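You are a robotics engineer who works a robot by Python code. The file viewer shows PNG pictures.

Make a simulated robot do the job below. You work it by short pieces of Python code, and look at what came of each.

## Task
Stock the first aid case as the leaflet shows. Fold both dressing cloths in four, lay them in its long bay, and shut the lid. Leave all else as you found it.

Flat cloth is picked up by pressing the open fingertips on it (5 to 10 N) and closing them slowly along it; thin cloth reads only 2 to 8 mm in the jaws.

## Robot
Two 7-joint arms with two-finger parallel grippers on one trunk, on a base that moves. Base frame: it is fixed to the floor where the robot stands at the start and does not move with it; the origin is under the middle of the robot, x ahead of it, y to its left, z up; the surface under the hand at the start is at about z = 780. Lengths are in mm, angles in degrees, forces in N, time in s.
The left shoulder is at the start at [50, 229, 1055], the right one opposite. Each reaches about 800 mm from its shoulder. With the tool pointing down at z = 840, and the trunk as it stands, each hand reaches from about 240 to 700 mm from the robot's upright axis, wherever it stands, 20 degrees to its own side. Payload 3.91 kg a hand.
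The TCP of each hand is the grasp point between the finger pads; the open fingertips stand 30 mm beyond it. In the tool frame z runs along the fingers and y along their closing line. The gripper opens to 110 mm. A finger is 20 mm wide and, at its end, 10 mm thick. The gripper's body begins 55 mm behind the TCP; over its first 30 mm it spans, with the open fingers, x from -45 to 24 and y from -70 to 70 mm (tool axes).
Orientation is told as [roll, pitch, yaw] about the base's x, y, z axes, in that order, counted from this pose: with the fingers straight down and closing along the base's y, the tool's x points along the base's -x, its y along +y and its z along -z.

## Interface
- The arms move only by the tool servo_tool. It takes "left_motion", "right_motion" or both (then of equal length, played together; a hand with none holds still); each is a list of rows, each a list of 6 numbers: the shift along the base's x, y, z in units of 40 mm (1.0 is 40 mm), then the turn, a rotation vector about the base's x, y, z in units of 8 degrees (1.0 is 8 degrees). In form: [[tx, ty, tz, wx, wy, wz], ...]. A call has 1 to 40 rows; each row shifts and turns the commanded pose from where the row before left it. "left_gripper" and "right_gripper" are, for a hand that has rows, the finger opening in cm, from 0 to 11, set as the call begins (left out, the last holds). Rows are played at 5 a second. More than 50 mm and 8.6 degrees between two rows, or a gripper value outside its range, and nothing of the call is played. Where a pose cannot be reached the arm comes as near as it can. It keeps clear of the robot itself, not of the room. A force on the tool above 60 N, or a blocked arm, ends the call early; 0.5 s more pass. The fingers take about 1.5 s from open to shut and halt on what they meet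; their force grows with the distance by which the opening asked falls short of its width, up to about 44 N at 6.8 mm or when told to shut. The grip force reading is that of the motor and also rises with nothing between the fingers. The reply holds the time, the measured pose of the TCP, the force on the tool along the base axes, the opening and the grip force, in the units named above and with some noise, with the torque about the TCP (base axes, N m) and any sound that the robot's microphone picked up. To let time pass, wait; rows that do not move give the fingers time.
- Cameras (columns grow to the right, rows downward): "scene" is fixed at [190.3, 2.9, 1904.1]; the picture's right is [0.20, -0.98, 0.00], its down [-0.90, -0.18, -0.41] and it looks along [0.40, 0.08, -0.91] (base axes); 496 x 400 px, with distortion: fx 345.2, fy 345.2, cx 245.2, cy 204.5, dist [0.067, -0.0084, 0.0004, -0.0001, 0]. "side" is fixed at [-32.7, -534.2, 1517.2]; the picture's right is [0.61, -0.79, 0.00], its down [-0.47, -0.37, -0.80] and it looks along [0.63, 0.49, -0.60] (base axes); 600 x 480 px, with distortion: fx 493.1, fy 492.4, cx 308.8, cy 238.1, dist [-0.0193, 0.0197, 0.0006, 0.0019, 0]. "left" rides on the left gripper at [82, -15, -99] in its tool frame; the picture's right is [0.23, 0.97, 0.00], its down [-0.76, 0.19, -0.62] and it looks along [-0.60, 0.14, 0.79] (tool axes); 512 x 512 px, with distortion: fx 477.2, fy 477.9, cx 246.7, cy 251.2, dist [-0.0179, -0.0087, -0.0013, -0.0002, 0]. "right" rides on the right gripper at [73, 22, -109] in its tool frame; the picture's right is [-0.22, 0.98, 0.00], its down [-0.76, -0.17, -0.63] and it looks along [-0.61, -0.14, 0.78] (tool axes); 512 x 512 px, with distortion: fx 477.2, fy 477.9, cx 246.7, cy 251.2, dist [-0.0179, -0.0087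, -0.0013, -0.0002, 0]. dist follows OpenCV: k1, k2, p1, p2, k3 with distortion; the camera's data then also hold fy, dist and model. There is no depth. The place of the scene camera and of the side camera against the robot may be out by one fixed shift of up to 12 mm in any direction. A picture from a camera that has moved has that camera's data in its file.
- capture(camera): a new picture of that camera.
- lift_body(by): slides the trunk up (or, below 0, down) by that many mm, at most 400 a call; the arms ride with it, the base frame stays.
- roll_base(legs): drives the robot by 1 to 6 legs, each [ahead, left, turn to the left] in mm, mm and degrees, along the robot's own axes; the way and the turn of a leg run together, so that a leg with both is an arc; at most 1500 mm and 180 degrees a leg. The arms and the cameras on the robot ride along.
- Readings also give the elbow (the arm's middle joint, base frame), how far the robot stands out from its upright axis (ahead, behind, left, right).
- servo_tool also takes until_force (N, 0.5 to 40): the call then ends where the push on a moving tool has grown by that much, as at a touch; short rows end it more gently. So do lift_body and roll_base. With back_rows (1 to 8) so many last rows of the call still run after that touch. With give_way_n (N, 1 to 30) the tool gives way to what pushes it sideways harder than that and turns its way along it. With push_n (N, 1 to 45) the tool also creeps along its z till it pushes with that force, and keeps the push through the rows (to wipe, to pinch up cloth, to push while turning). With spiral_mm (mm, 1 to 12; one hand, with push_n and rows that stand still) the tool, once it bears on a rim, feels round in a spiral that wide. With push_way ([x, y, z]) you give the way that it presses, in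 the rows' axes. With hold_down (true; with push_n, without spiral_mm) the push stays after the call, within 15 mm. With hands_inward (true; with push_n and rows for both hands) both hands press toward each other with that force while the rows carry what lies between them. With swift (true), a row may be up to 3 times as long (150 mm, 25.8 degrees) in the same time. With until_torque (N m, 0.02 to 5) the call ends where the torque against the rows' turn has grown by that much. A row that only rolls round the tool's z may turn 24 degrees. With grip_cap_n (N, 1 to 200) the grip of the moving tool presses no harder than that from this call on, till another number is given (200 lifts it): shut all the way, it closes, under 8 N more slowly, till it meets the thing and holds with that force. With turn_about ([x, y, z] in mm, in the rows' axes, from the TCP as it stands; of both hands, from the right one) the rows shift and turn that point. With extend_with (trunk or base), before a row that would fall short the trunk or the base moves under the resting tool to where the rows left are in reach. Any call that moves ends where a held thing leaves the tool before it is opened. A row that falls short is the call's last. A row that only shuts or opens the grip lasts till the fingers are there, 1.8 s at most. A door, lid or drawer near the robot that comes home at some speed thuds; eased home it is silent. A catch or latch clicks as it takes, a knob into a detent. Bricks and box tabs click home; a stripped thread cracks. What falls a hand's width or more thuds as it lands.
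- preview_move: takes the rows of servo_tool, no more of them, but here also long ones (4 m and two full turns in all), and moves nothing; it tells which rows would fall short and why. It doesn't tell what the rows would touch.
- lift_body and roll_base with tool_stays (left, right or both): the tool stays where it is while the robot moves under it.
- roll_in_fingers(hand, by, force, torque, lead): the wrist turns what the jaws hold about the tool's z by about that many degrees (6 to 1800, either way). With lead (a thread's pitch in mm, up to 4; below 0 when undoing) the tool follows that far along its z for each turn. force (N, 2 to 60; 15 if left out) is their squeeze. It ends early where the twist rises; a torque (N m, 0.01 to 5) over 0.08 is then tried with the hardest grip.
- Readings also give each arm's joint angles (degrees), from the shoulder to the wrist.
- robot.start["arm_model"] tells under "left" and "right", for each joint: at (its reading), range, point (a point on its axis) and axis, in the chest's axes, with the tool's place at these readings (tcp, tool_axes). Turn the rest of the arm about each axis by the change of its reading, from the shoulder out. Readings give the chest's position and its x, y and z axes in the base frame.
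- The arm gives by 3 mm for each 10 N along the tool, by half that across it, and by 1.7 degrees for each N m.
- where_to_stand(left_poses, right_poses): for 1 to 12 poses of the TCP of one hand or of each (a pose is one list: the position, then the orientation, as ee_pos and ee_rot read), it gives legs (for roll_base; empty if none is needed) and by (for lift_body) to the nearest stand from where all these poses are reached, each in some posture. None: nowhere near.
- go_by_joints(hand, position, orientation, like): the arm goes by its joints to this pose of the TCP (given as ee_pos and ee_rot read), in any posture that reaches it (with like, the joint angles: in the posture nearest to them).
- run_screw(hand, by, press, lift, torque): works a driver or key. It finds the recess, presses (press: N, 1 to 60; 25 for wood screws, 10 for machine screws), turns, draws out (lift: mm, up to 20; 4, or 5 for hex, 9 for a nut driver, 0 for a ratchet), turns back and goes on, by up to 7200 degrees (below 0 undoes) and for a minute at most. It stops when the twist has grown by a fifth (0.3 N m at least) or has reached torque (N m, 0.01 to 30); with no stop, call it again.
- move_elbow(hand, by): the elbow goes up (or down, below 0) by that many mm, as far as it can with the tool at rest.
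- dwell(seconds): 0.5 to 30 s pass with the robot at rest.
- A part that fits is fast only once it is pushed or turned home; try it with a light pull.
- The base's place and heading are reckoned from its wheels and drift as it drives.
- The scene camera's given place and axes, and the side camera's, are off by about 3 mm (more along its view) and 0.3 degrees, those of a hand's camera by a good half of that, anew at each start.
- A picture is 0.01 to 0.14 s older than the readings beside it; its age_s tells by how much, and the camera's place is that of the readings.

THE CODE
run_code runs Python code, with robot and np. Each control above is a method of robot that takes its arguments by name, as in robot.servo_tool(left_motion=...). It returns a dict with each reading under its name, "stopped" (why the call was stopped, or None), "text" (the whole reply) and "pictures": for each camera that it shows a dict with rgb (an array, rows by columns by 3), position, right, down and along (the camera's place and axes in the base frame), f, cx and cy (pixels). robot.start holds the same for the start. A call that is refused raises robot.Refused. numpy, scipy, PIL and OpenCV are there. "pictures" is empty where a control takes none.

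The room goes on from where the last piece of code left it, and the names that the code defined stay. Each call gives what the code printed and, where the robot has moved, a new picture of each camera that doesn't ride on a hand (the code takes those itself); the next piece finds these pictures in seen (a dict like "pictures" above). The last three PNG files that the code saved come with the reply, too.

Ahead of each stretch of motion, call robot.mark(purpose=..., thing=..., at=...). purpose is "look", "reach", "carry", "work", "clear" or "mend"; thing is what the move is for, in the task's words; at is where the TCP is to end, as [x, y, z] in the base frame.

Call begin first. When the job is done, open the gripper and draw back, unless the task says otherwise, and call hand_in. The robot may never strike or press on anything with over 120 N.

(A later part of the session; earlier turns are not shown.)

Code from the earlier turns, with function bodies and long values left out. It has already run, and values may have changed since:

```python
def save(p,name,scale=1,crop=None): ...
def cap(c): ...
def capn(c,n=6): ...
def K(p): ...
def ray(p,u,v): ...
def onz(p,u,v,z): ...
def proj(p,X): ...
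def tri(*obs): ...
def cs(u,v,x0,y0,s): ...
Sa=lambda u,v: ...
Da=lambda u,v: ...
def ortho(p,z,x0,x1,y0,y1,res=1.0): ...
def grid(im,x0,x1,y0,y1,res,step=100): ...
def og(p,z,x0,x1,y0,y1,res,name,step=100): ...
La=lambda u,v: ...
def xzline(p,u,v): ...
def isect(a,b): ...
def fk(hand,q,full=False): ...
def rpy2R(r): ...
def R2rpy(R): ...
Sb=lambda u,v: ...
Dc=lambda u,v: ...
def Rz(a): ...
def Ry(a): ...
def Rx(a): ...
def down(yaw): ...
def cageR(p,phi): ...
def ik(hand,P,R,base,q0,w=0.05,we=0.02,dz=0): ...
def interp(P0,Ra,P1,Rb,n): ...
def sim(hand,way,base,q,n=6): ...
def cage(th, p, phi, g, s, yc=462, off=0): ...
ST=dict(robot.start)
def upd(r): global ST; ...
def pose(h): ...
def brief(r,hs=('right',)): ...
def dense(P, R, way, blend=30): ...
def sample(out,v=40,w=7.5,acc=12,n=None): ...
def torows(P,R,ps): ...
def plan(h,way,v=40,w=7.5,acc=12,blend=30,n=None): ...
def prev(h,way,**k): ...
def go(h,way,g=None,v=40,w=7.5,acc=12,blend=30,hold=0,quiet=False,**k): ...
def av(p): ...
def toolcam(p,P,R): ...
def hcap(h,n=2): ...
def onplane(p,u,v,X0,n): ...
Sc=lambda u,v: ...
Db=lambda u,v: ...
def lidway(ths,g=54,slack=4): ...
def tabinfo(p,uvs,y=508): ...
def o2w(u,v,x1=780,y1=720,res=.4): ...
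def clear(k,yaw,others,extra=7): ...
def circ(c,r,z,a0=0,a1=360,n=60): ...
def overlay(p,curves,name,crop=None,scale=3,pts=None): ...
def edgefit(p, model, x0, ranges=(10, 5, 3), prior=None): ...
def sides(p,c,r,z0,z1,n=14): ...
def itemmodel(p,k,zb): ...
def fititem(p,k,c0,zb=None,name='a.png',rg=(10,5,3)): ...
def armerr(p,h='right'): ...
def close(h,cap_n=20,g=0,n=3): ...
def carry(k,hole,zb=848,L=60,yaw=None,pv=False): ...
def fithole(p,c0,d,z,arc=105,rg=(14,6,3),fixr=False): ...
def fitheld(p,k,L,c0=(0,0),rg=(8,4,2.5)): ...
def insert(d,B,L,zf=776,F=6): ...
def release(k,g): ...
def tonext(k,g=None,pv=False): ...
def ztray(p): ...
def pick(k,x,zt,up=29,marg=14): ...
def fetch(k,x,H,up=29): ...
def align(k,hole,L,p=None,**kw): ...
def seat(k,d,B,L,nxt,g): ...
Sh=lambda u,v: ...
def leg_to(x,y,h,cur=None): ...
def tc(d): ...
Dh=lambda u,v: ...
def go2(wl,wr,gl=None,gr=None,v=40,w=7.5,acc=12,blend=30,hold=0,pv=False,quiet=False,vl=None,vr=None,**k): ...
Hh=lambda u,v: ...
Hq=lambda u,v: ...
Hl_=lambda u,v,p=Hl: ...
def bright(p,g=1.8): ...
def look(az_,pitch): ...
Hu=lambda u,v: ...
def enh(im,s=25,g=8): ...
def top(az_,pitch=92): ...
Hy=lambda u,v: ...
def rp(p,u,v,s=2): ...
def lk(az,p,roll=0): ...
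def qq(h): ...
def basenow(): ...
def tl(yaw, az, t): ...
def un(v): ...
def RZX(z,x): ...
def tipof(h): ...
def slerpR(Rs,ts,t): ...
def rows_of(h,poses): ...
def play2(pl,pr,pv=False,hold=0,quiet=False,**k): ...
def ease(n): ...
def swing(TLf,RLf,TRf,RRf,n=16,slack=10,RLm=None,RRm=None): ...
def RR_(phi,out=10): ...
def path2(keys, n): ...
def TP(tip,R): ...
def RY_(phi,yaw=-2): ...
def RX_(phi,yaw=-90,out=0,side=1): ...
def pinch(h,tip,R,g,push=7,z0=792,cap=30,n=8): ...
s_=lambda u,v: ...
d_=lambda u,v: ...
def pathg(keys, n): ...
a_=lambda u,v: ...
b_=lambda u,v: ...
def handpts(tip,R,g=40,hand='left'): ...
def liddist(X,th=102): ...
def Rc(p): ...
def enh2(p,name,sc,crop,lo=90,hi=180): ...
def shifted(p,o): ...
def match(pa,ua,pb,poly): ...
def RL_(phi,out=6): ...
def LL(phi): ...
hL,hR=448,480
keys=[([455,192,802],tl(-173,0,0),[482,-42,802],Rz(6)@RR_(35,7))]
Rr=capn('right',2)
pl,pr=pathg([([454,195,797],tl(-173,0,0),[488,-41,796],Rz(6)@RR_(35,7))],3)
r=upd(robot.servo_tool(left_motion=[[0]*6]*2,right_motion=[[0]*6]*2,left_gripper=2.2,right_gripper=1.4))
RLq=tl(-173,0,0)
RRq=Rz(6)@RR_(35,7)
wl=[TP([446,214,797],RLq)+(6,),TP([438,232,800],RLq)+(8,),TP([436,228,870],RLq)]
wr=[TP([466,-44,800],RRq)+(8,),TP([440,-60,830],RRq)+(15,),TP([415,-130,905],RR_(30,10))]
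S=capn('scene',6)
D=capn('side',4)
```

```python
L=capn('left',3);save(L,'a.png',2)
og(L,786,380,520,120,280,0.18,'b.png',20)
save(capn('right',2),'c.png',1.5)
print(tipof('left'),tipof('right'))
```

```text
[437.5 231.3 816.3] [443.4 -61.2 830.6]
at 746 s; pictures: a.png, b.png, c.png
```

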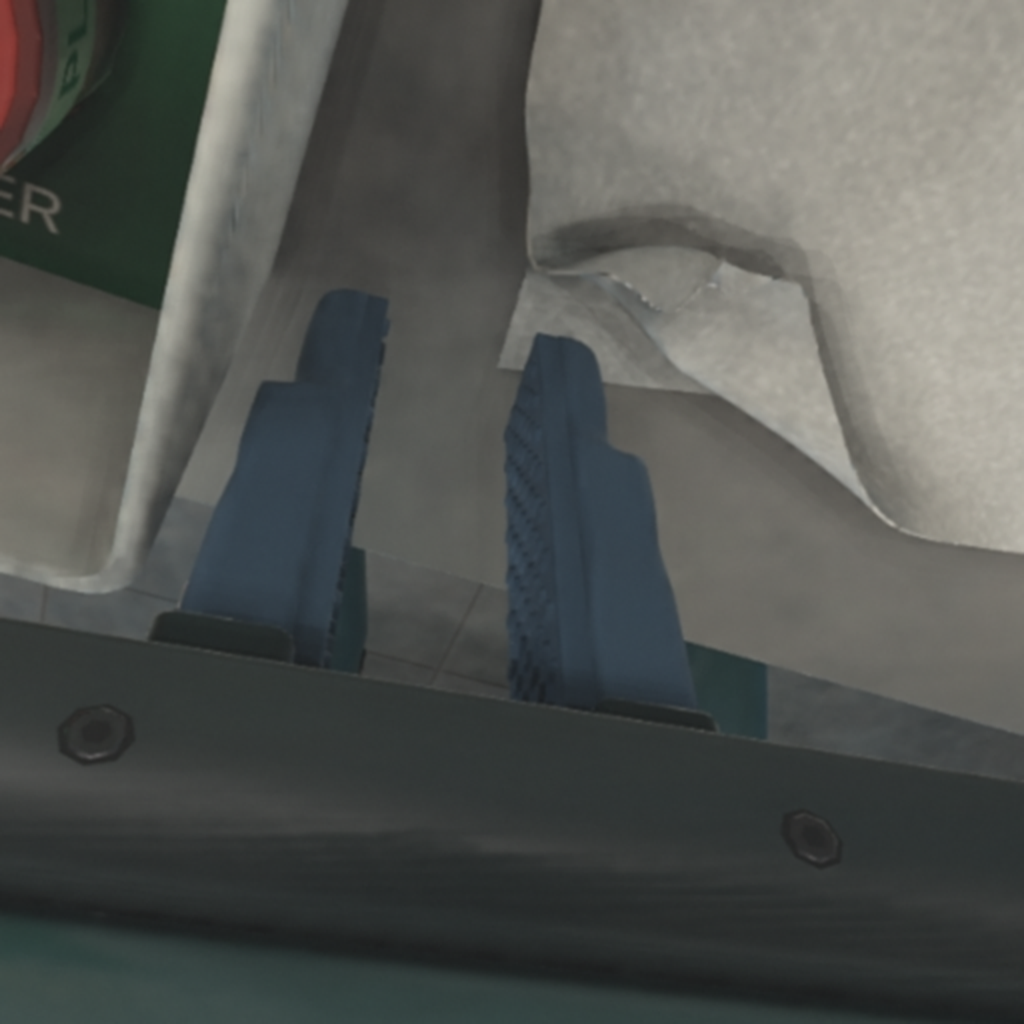

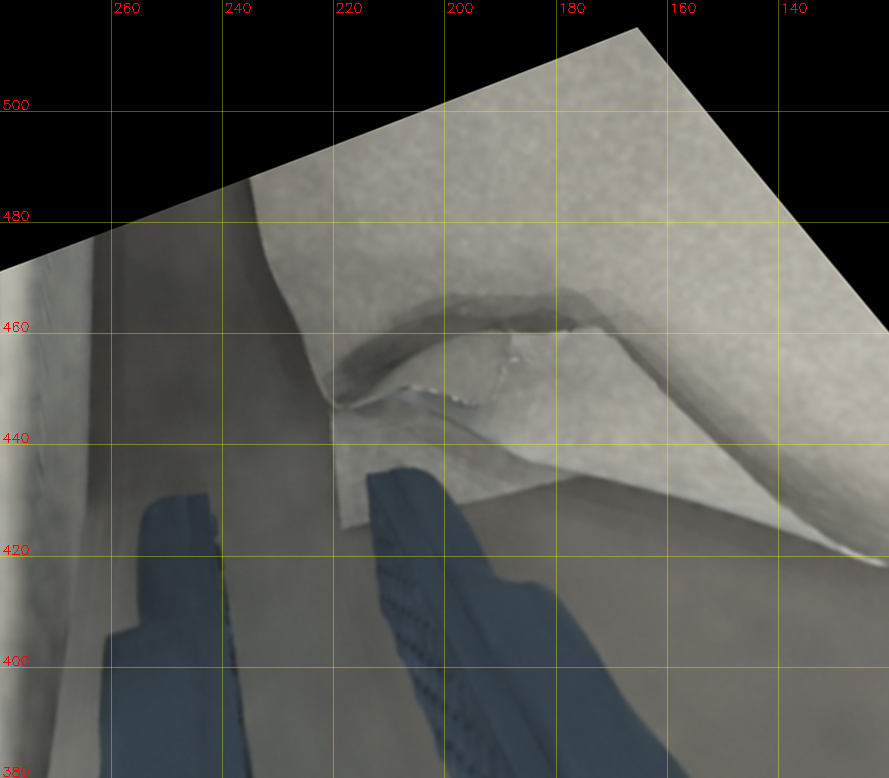

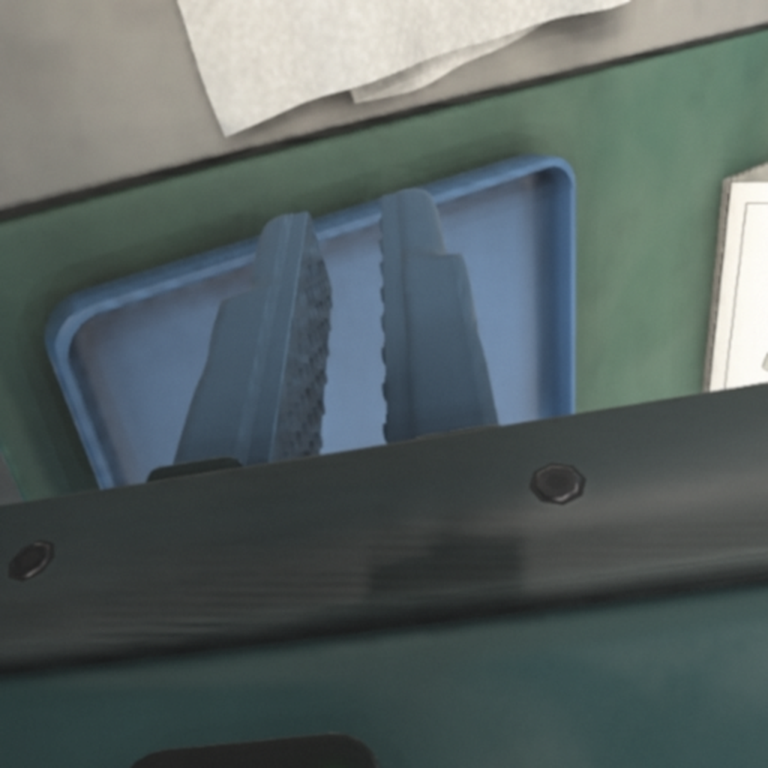

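```python
RLs=down(-171);RRs=down(9)
wl=[TP([445,215,835],RLs)+(12,),TP([512,172,832],RLs)+(12,),TP([516,171,792],RLs)]
wr=[TP([470,-50,850],tl(-55,0,18))+(20,),TP([536,2,835],RRs)+(12,),TP([541,4,792],RRs)]
r=go2(wl,wr,pv=True,v=22)
if 'every row' in r['text']:
    robot.mark(purpose='mend',thing='top layer of the white dressing cloth',at=[573,9,812])
    go2(wl,wr,gl=80,gr=44,v=22)
    go('left',[TP([516,171,775],RLs)],v=3,until_force=2,quiet=True);print(tipof('left'),ST['left_force'])
    go('right',[TP([541,4,775],RRs)],v=3,until_force=2,quiet=True);print(tipof('right'),ST['right_force'])
    A_=capn('left',2);B_=capn('right',2);save(A_,'b.png',1.4);save(B_,'c.png',1.4)
    S=capn('scene',6);og(S,787,380,640,-100,260,0.33,'a.png',20)
```

```text
17 every row is in reach
t=750.2 stop=None | left [516.3 171.2 821.8] [   0.2   -0.2 -171. ] F[ 5.1 -2.1  1.6] gap 80.2 grip 0.1 q[ 102   23 -113   94  100  -71 -103] | right [540.7   4.1 822.2] [0.  0.1 8.7] F[ 1.6  0.  -2.7] gap 43.8 grip 0.1 q[ 102   23 -115   89  -77   70 -127]
   left joints allow a turn about the tool's z of: [70.0, -290.0]
   right joints allow a turn about the tool's z of: [310.0, -40.0]
   stops so far: 1
[516.5 170.7 782.6] [-0.1, 0.4, 1.0]
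[541.4   4.7 778.1] [-0.3, 0.1, 0.8]
at 754 s; pictures: scene, side, b.png, c.png, a.png
```

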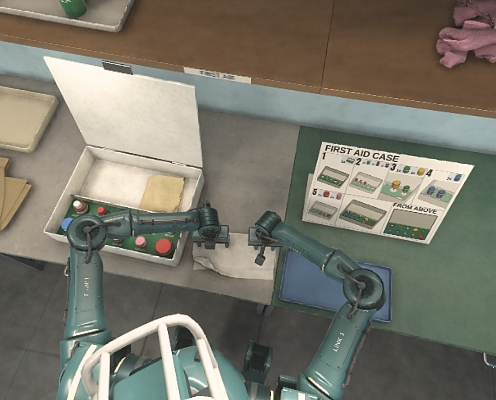

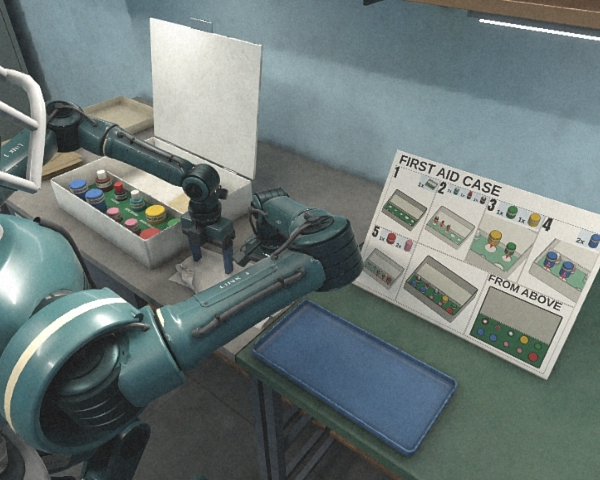

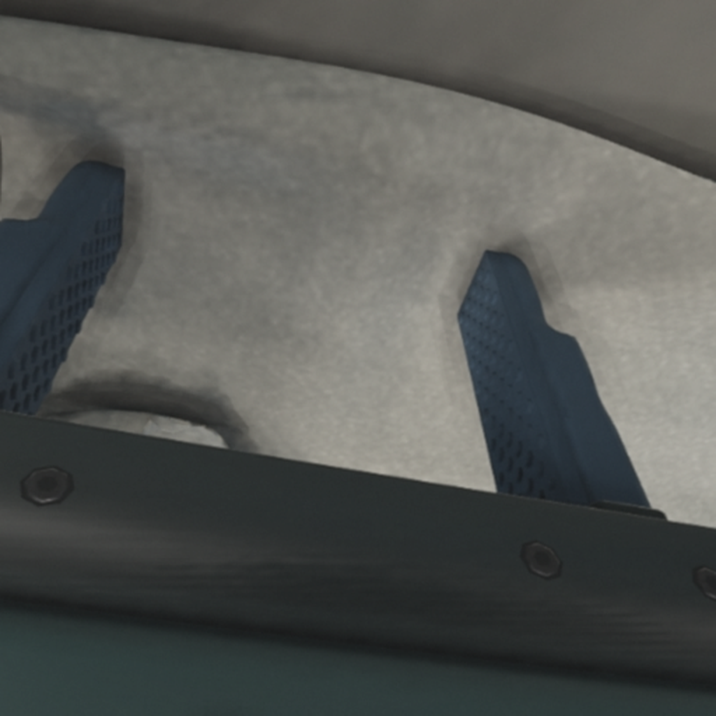

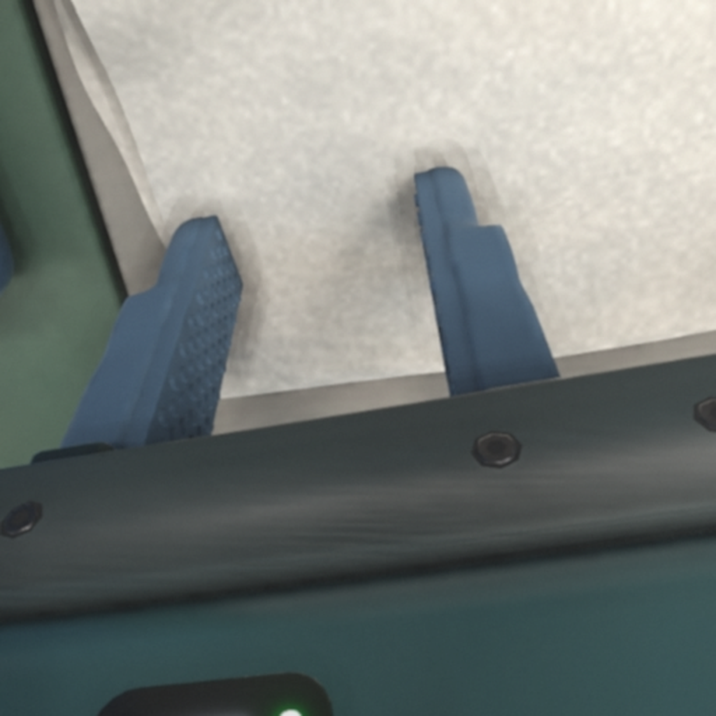

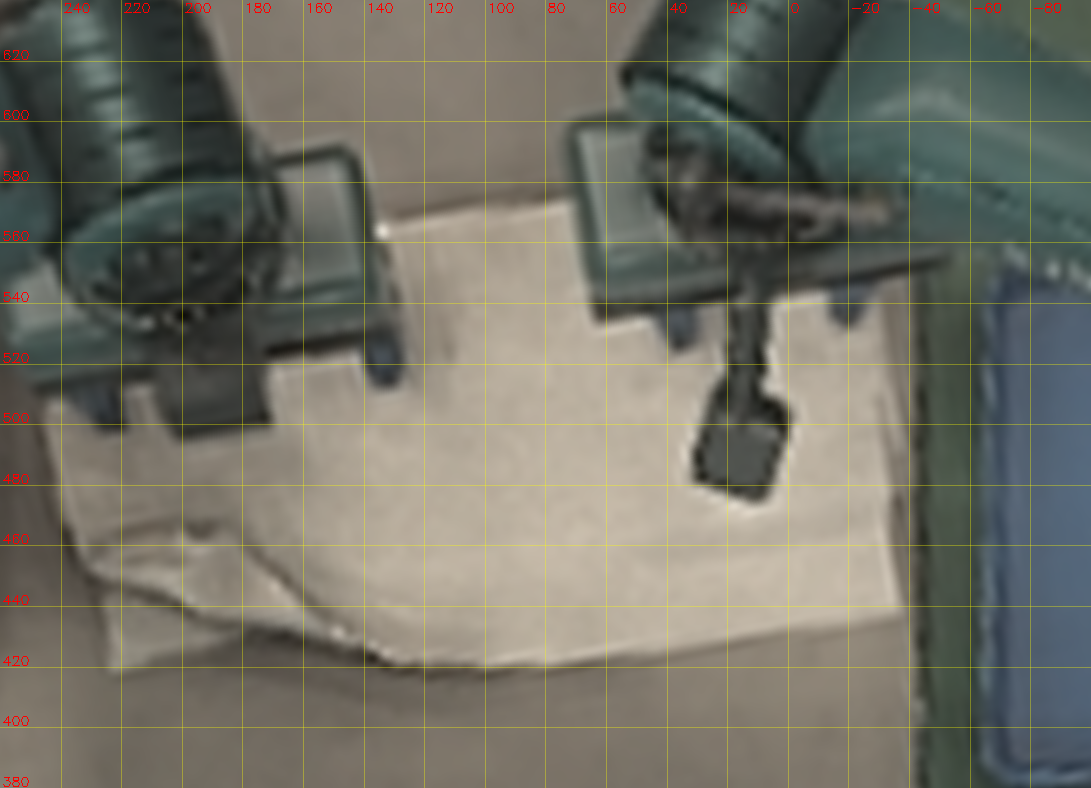

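```python
n=6
r=upd(robot.servo_tool(left_motion=[[15/n/40,1.5/n/40,0,0,0,0]]*n,right_motion=[[25/n/40,1/n/40,0,0,0,0]]*n,push_n=2.5,push_way=[0,0,-1]));brief(r,('left','right'))
A_=capn('left',2);B_=capn('right',2);save(A_,'b.png',1.4);save(B_,'c.png',1.4)
S=capn('scene',6);og(S,787,380,640,-100,260,0.33,'a.png',20)
```

```text
t=755.4 stop=None | left [530.9 173.2 812.2] [   0.3   -0.2 -171.1] F[-0.5 -0.6  2.2] gap 80.2 grip 0.1 q[ 100   22 -112   90  100  -71 -106] | right [566.2   5.4 807.8] [-0.1  0.1  8.7] F[-0.8  0.3  2.3] gap 43.6 grip 0.1 q[  99   20 -115   81  -77   71 -132]
   left joints allow a turn about the tool's z of: [60.0, -290.0]
   right joints allow a turn about the tool's z of: [310.0, -40.0]
   stops so far: 1
at 755 s; pictures: scene, side, b.png, c.png, a.png
```

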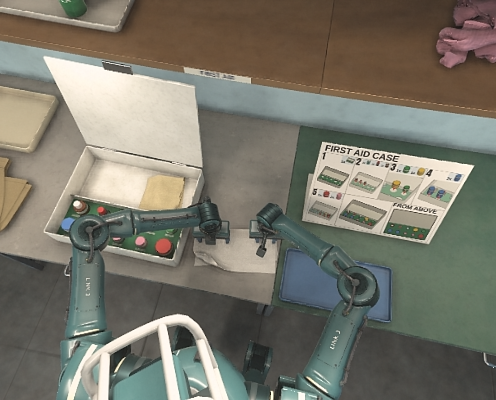

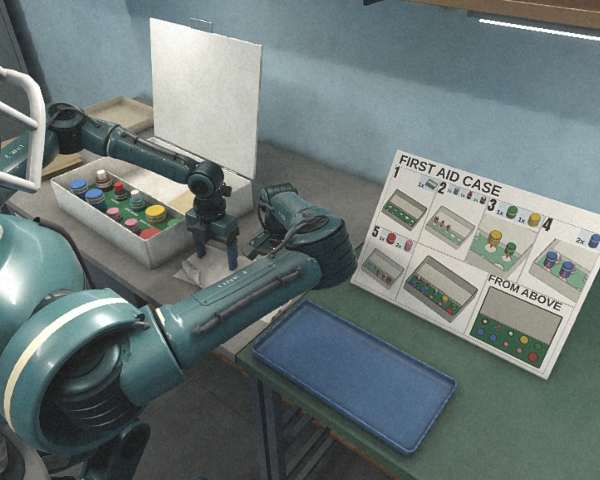

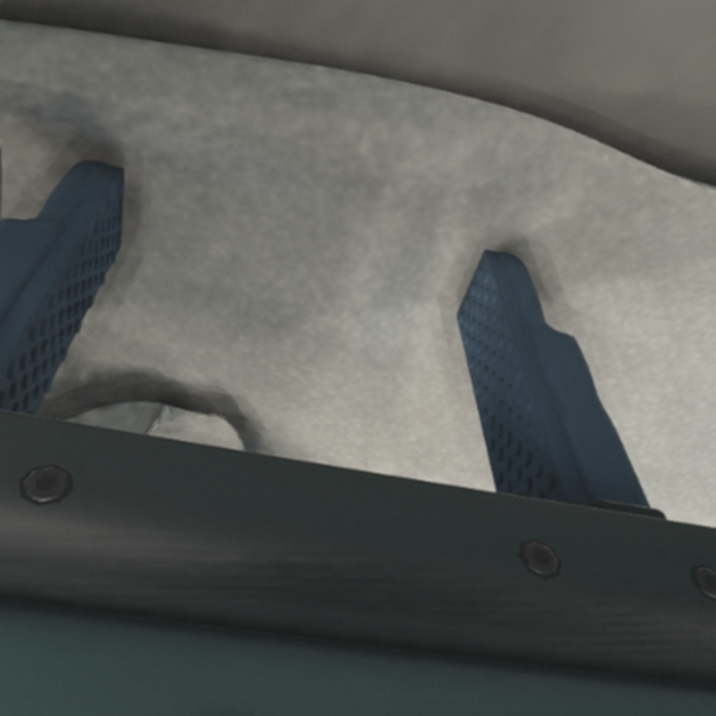

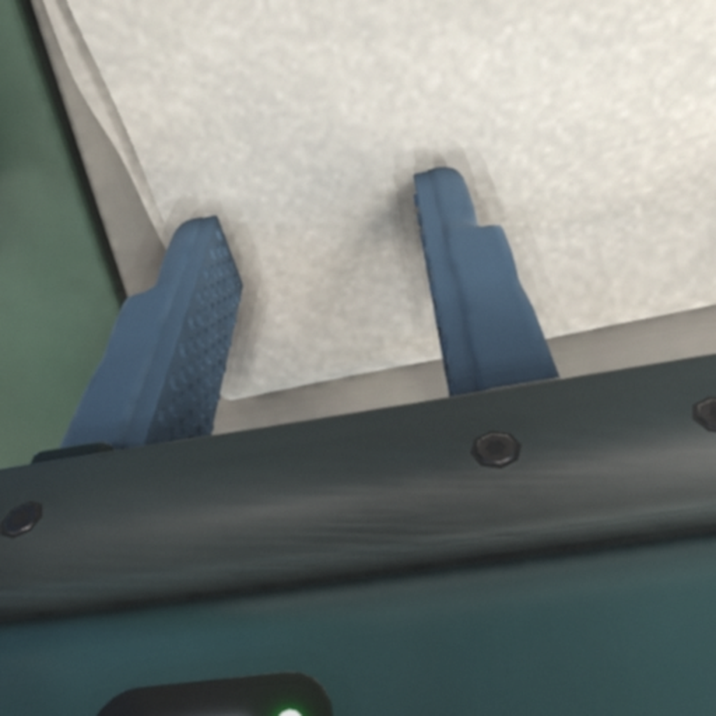

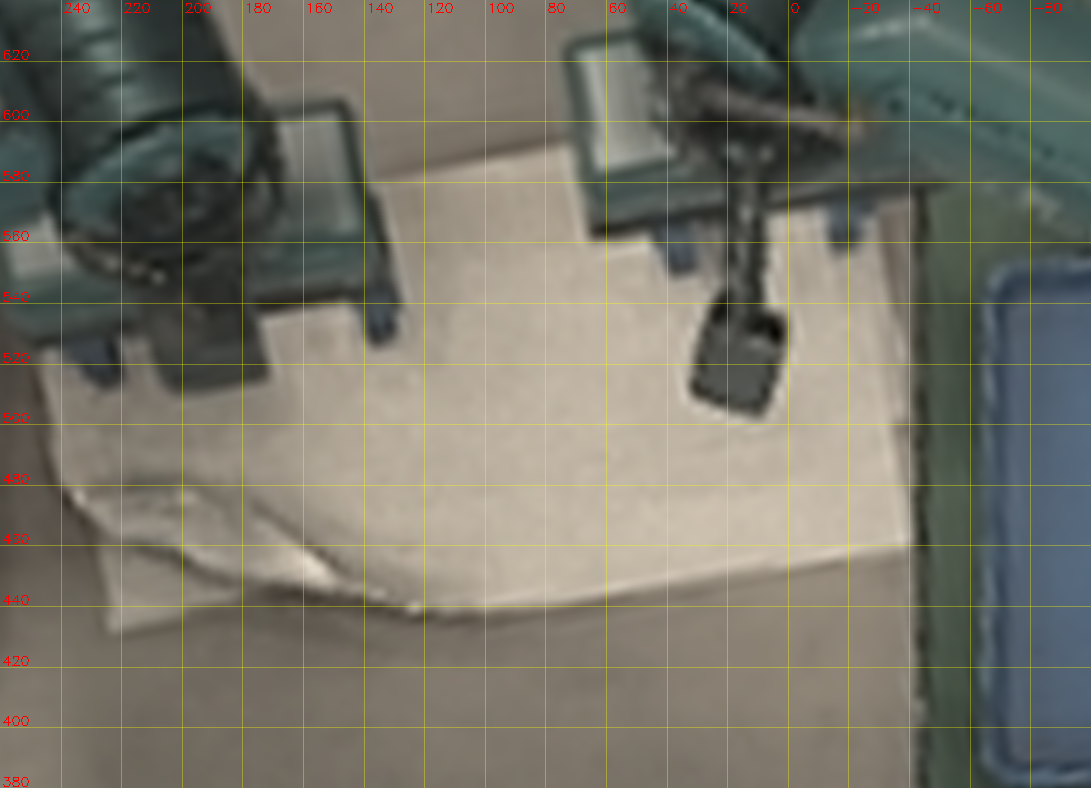

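```python
r=upd(robot.servo_tool(left_motion=[[0]*6]*2,push_n=5,push_way=[0,0,-1]));print(r['left_force'])
T=tipof('right');print(T)
go('right',[TP(T+[0,0,3.8],RRs)+(1,),TP(T+[42,2,3.8],RRs)],v=6)
B_=capn('right',2);save(B_,'c.png',1.4)
S=capn('scene',6);og(S,787,400,660,-100,260,0.33,'a.png',20)
```

```text
[-0.8, 0.4, 4.1]
[566.1   5.4 777.8]
t=757.8 stop=None | right [608.1   7.9 811.3] [-0.1  0.   9.3] F[ 0.  -0.1 -0.1] gap 43.8 grip 0.1 q[  97   15 -113   68  -75   74 -141]
   right joints allow a turn about the tool's z of: [320.0, -30.0]
   stops so far: 1
at 758 s; pictures: scene, side, c.png, a.png
```

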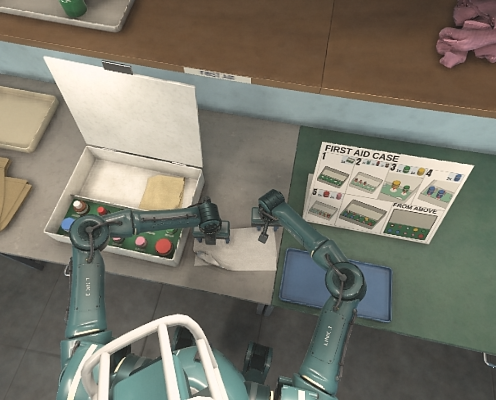

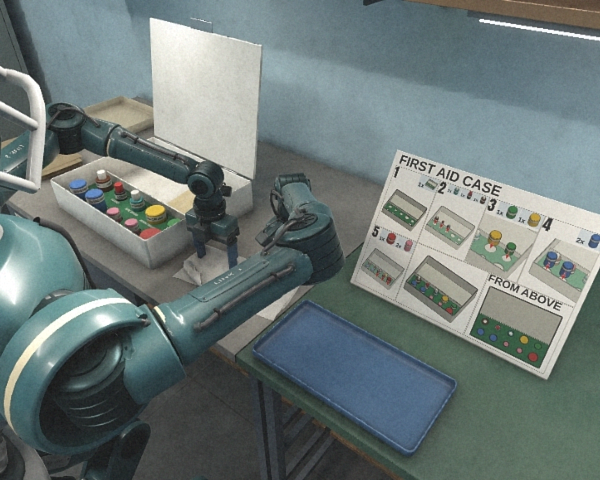

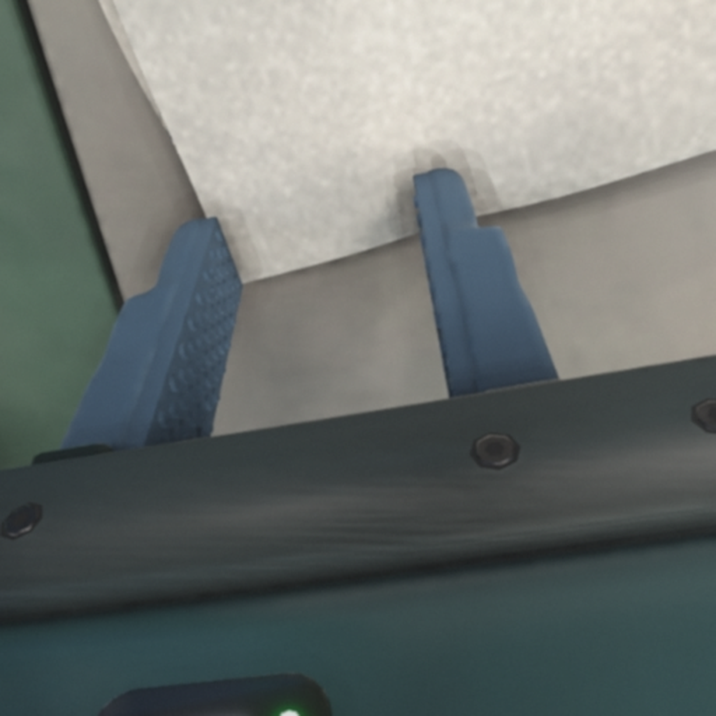

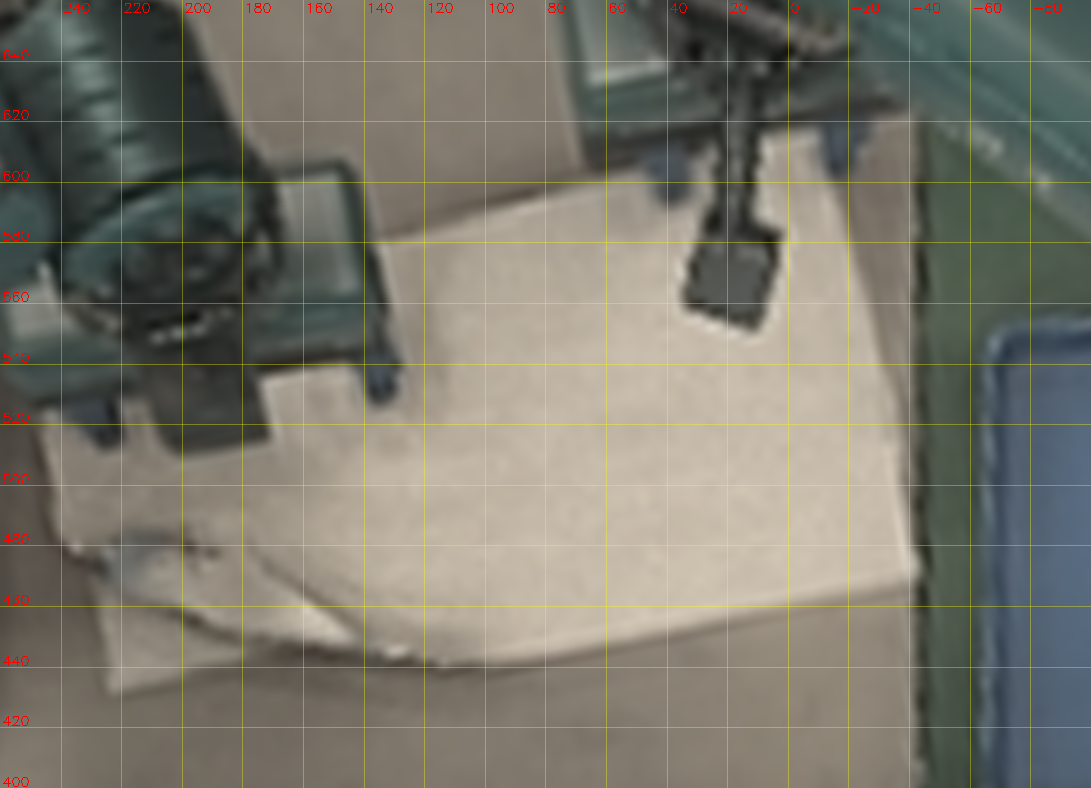

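```python
RLa=down(-81.5);RRa=down(12)
TL=tipof('left');TR=tipof('right')
wl=[TP(TL+[0,0,42],pose('left')[1])+(12,),TP([494,213,828],RLa)+(10,),TP([494,213.5,796],RLa)]
wr=[TP(TR+[0,0,30],RRs)+(12,),TP([447,3,815],RRa)+(10,),TP([445,3,790],RRa)]
print(liddist(handpts([494,213.5,781],RLa,91)))
r=go2(wl,wr,pv=True,v=24)
if 'every row' in r['text']:
    robot.mark(purpose='mend',thing='top layer of the white dressing cloth',at=[475,9,808])
    go2(wl,wr,gl=91,v=24)
    A_=capn('left',2);B_=capn('right',2);save(A_,'b.png',1.4);og(B_,778,400,560,-80,80,0.2,'c.png',20)
    S=capn('scene',6);og(S,787,400,660,-100,260,0.33,'a.png',20)
```

```text
(188, 9, 781)
17 every row is in reach
t=761.7 stop=None | left [494.3 213.6 823.3] [  0.1  -0.1 -81.5] F[-2.   1.1 -0.7] gap 91.2 grip 0.1 q[ 107   30 -119  103  101  -67  -14] | right [445.6   3.  819.4] [ 0.4  0.  11.7] F[ 0.3  0.  -0.3] gap 43.8 grip 0.1 q[ 106   29 -117  112  -84   67 -113]
   left joints allow a turn about the tool's z of: [160.0, -190.0]
   right joints allow a turn about the tool's z of: [300.0, -60.0]
   stops so far: 1
at 762 s; pictures: scene, side, b.png, c.png, a.png
```

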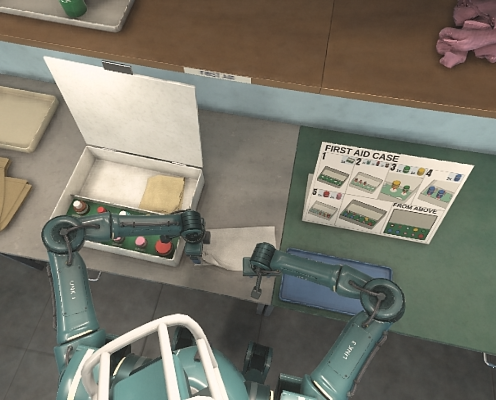

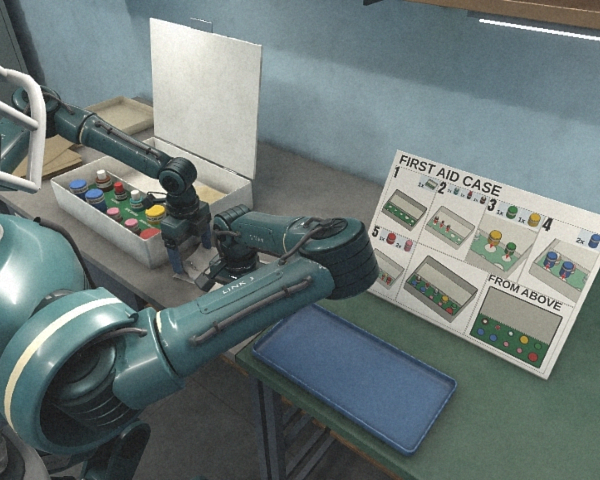

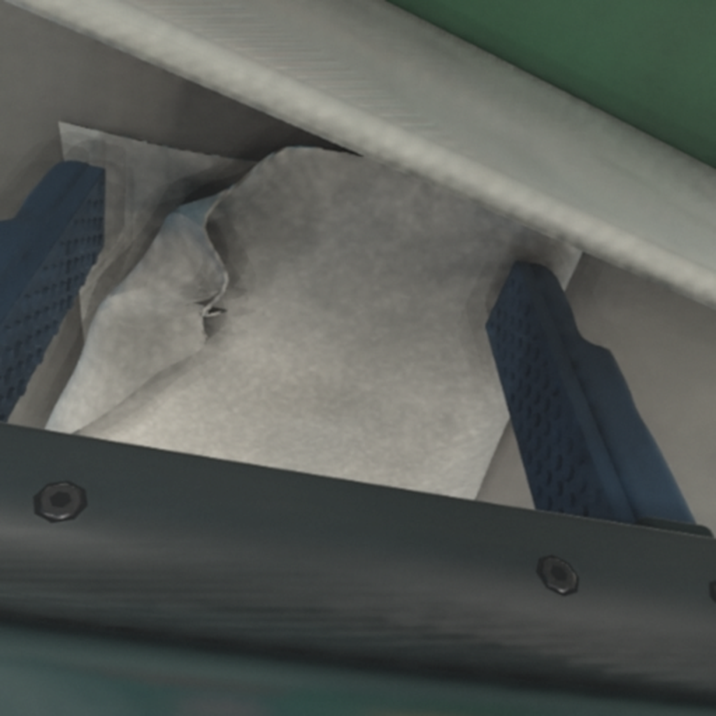

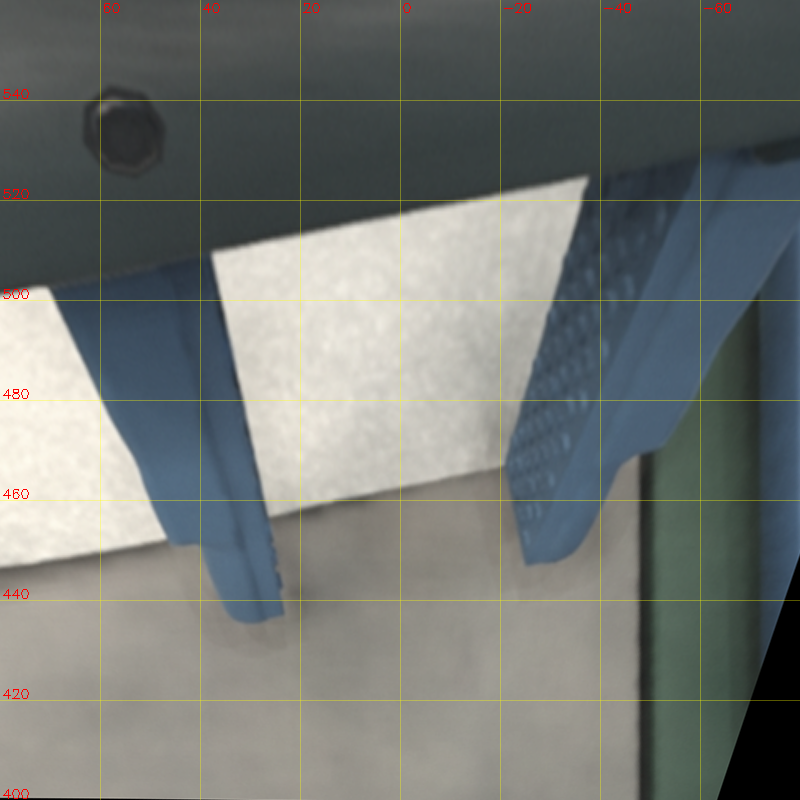

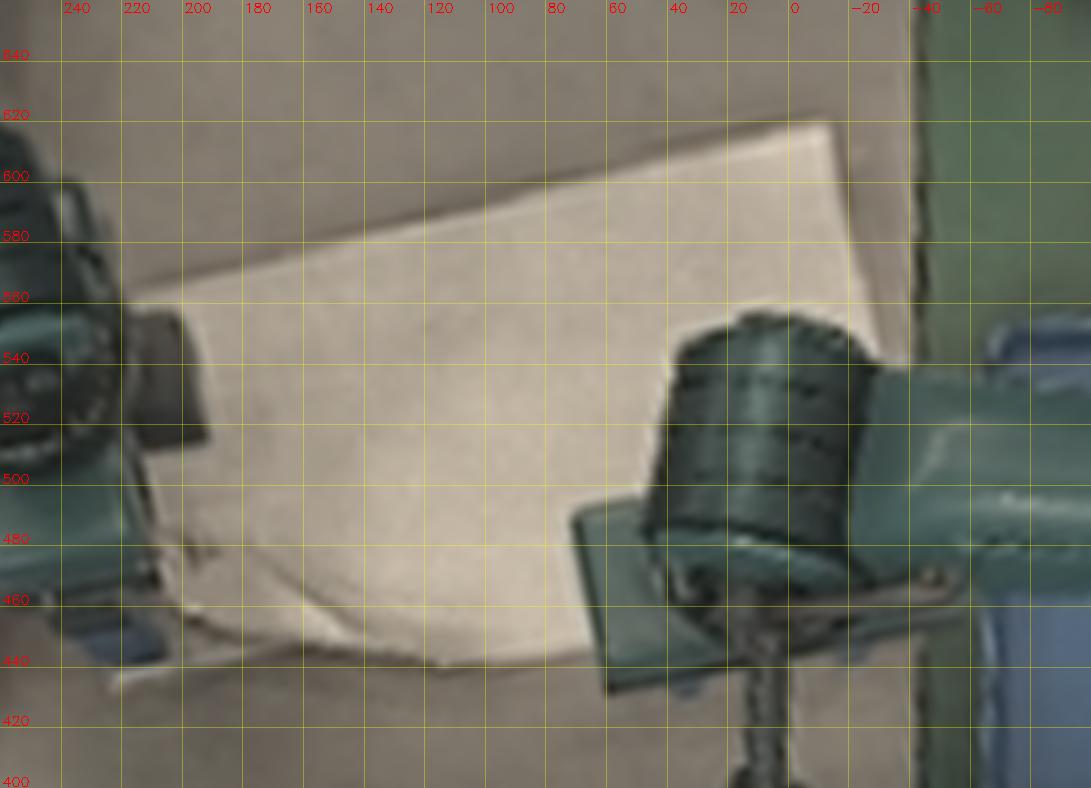

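```python
go('left',[TP([494,213.5,775],RLa)],v=4,until_force=5,quiet=True);print(tipof('left'),ST['left_force'],ST['left_torque'])
go('right',[TP([456,4.5,786],RRa)],v=8,quiet=True)
go('right',[TP([456,4.5,770],RRa)],v=3,until_force=2,quiet=True);print(tipof('right'),ST['right_force'])
n=7
r=upd(robot.servo_tool(right_motion=[[28/n/40,0.5/n/40,0,0,0,3/n/8]]*n,push_n=2.5,push_way=[0,0,-1]));brief(r,('left','right'))
A_=capn('left',2);B_=capn('right',2);save(A_,'b.png',1.4);save(B_,'c.png',1.4)
S=capn('scene',6);og(S,787,400,660,-100,260,0.33,'a.png',20)
```

```text
[494.6 213.  782.3] [-0.2, 0.0, 1.1] [0.05, -0.07, 0.01]
[456.    4.7 777.8] [-0.1, -0.2, 0.8]
t=767.5 stop=None | left [494.4 213.1 812.5] [  0.1  -0.2 -81.6] F[-0.1  0.2  0.4] gap 91.2 grip 0.1 q[ 107   29 -121  103  100  -65  -14] | right [483.5   5.3 807.6] [ 0.   0.  14.8] F[-0.5  0.1  2.1] gap 43.6 grip 0.0 q[ 103   26 -116  103  -83   68 -122]
   right joints allow a turn about the tool's z of: [300.0, -50.0]
   stops so far: 1
at 767 s; pictures: scene, side, b.png, c.png, a.png
```

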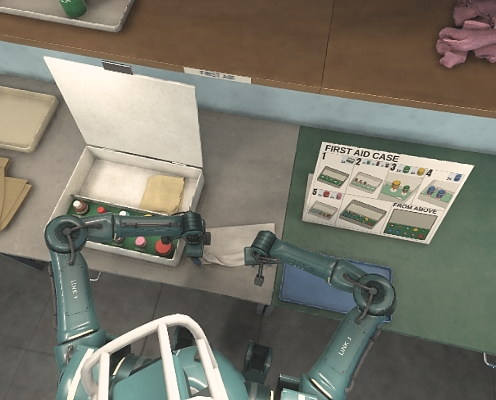

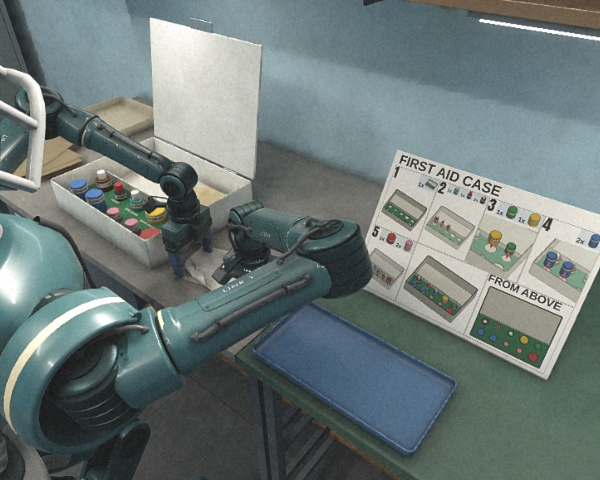

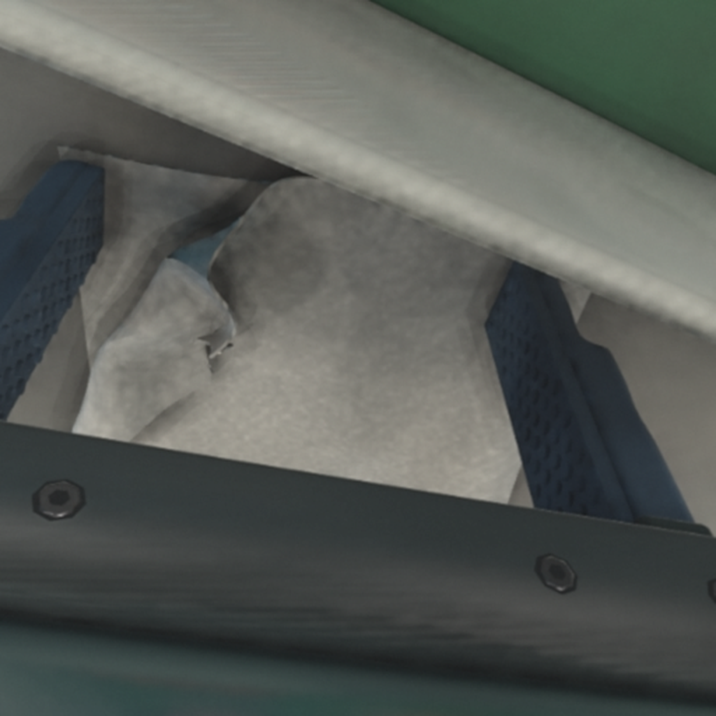

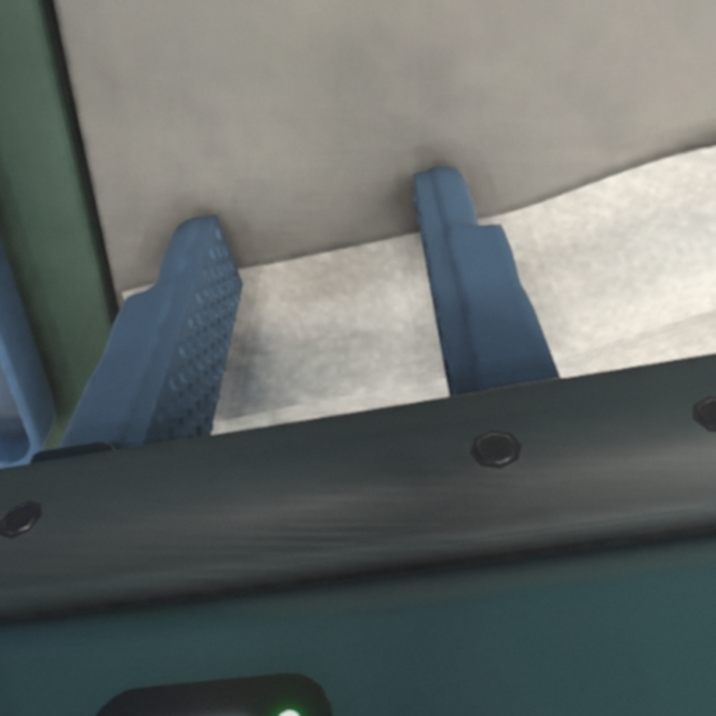

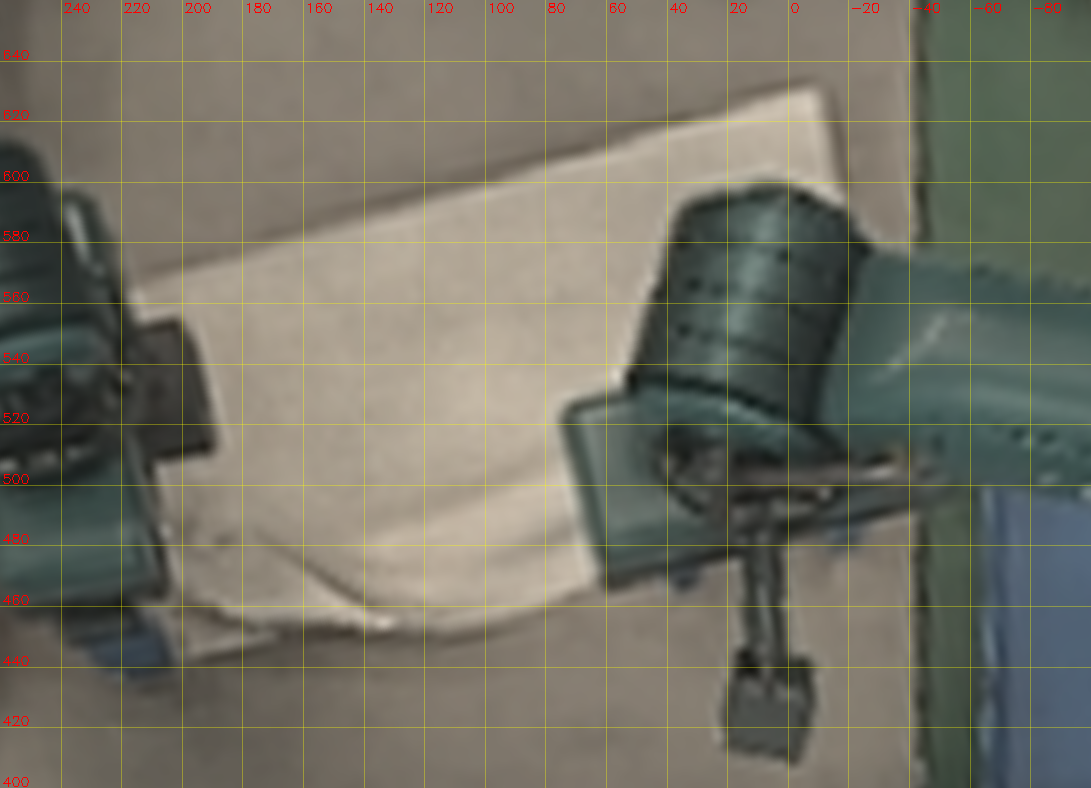

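```python
r=upd(robot.servo_tool(left_motion=[[0]*6]*4,push_n=6,push_way=[0,0,-1],hold_down=True));print(r['left_force'],r['left_torque'],tipof('left'))
T=tipof('right');R=pose('right')[1]
go('right',[TP(T+[2,-4,25],R)+(12,),TP([520,-75,850],tl(10,90,10))],v=16)
B_=capn('right',3);save(B_,'c.png',1.6);og(B_,779,440,660,-80,100,0.22,'b.png',20)
S=capn('scene',6);og(S,787,400,660,-100,260,0.33,'a.png',20)
```

```text
[-0.9, 0.9, 6.6] [0.04, 0.03, 0.0] [494.6 212.9 782. ]
t=770.6 stop=None | right [520.2 -80.3 879.5] [ 9.9 -1.5  9.8] F[-0.1 -0.1  0.1] gap 43.8 grip 0.1 q[ 106   45 -110  100  -73   72 -139]
   right joints allow a turn about the tool's z of: [320.0, -30.0]
   stops so far: 1
at 771 s; pictures: scene, side, c.png, b.png, a.png
```

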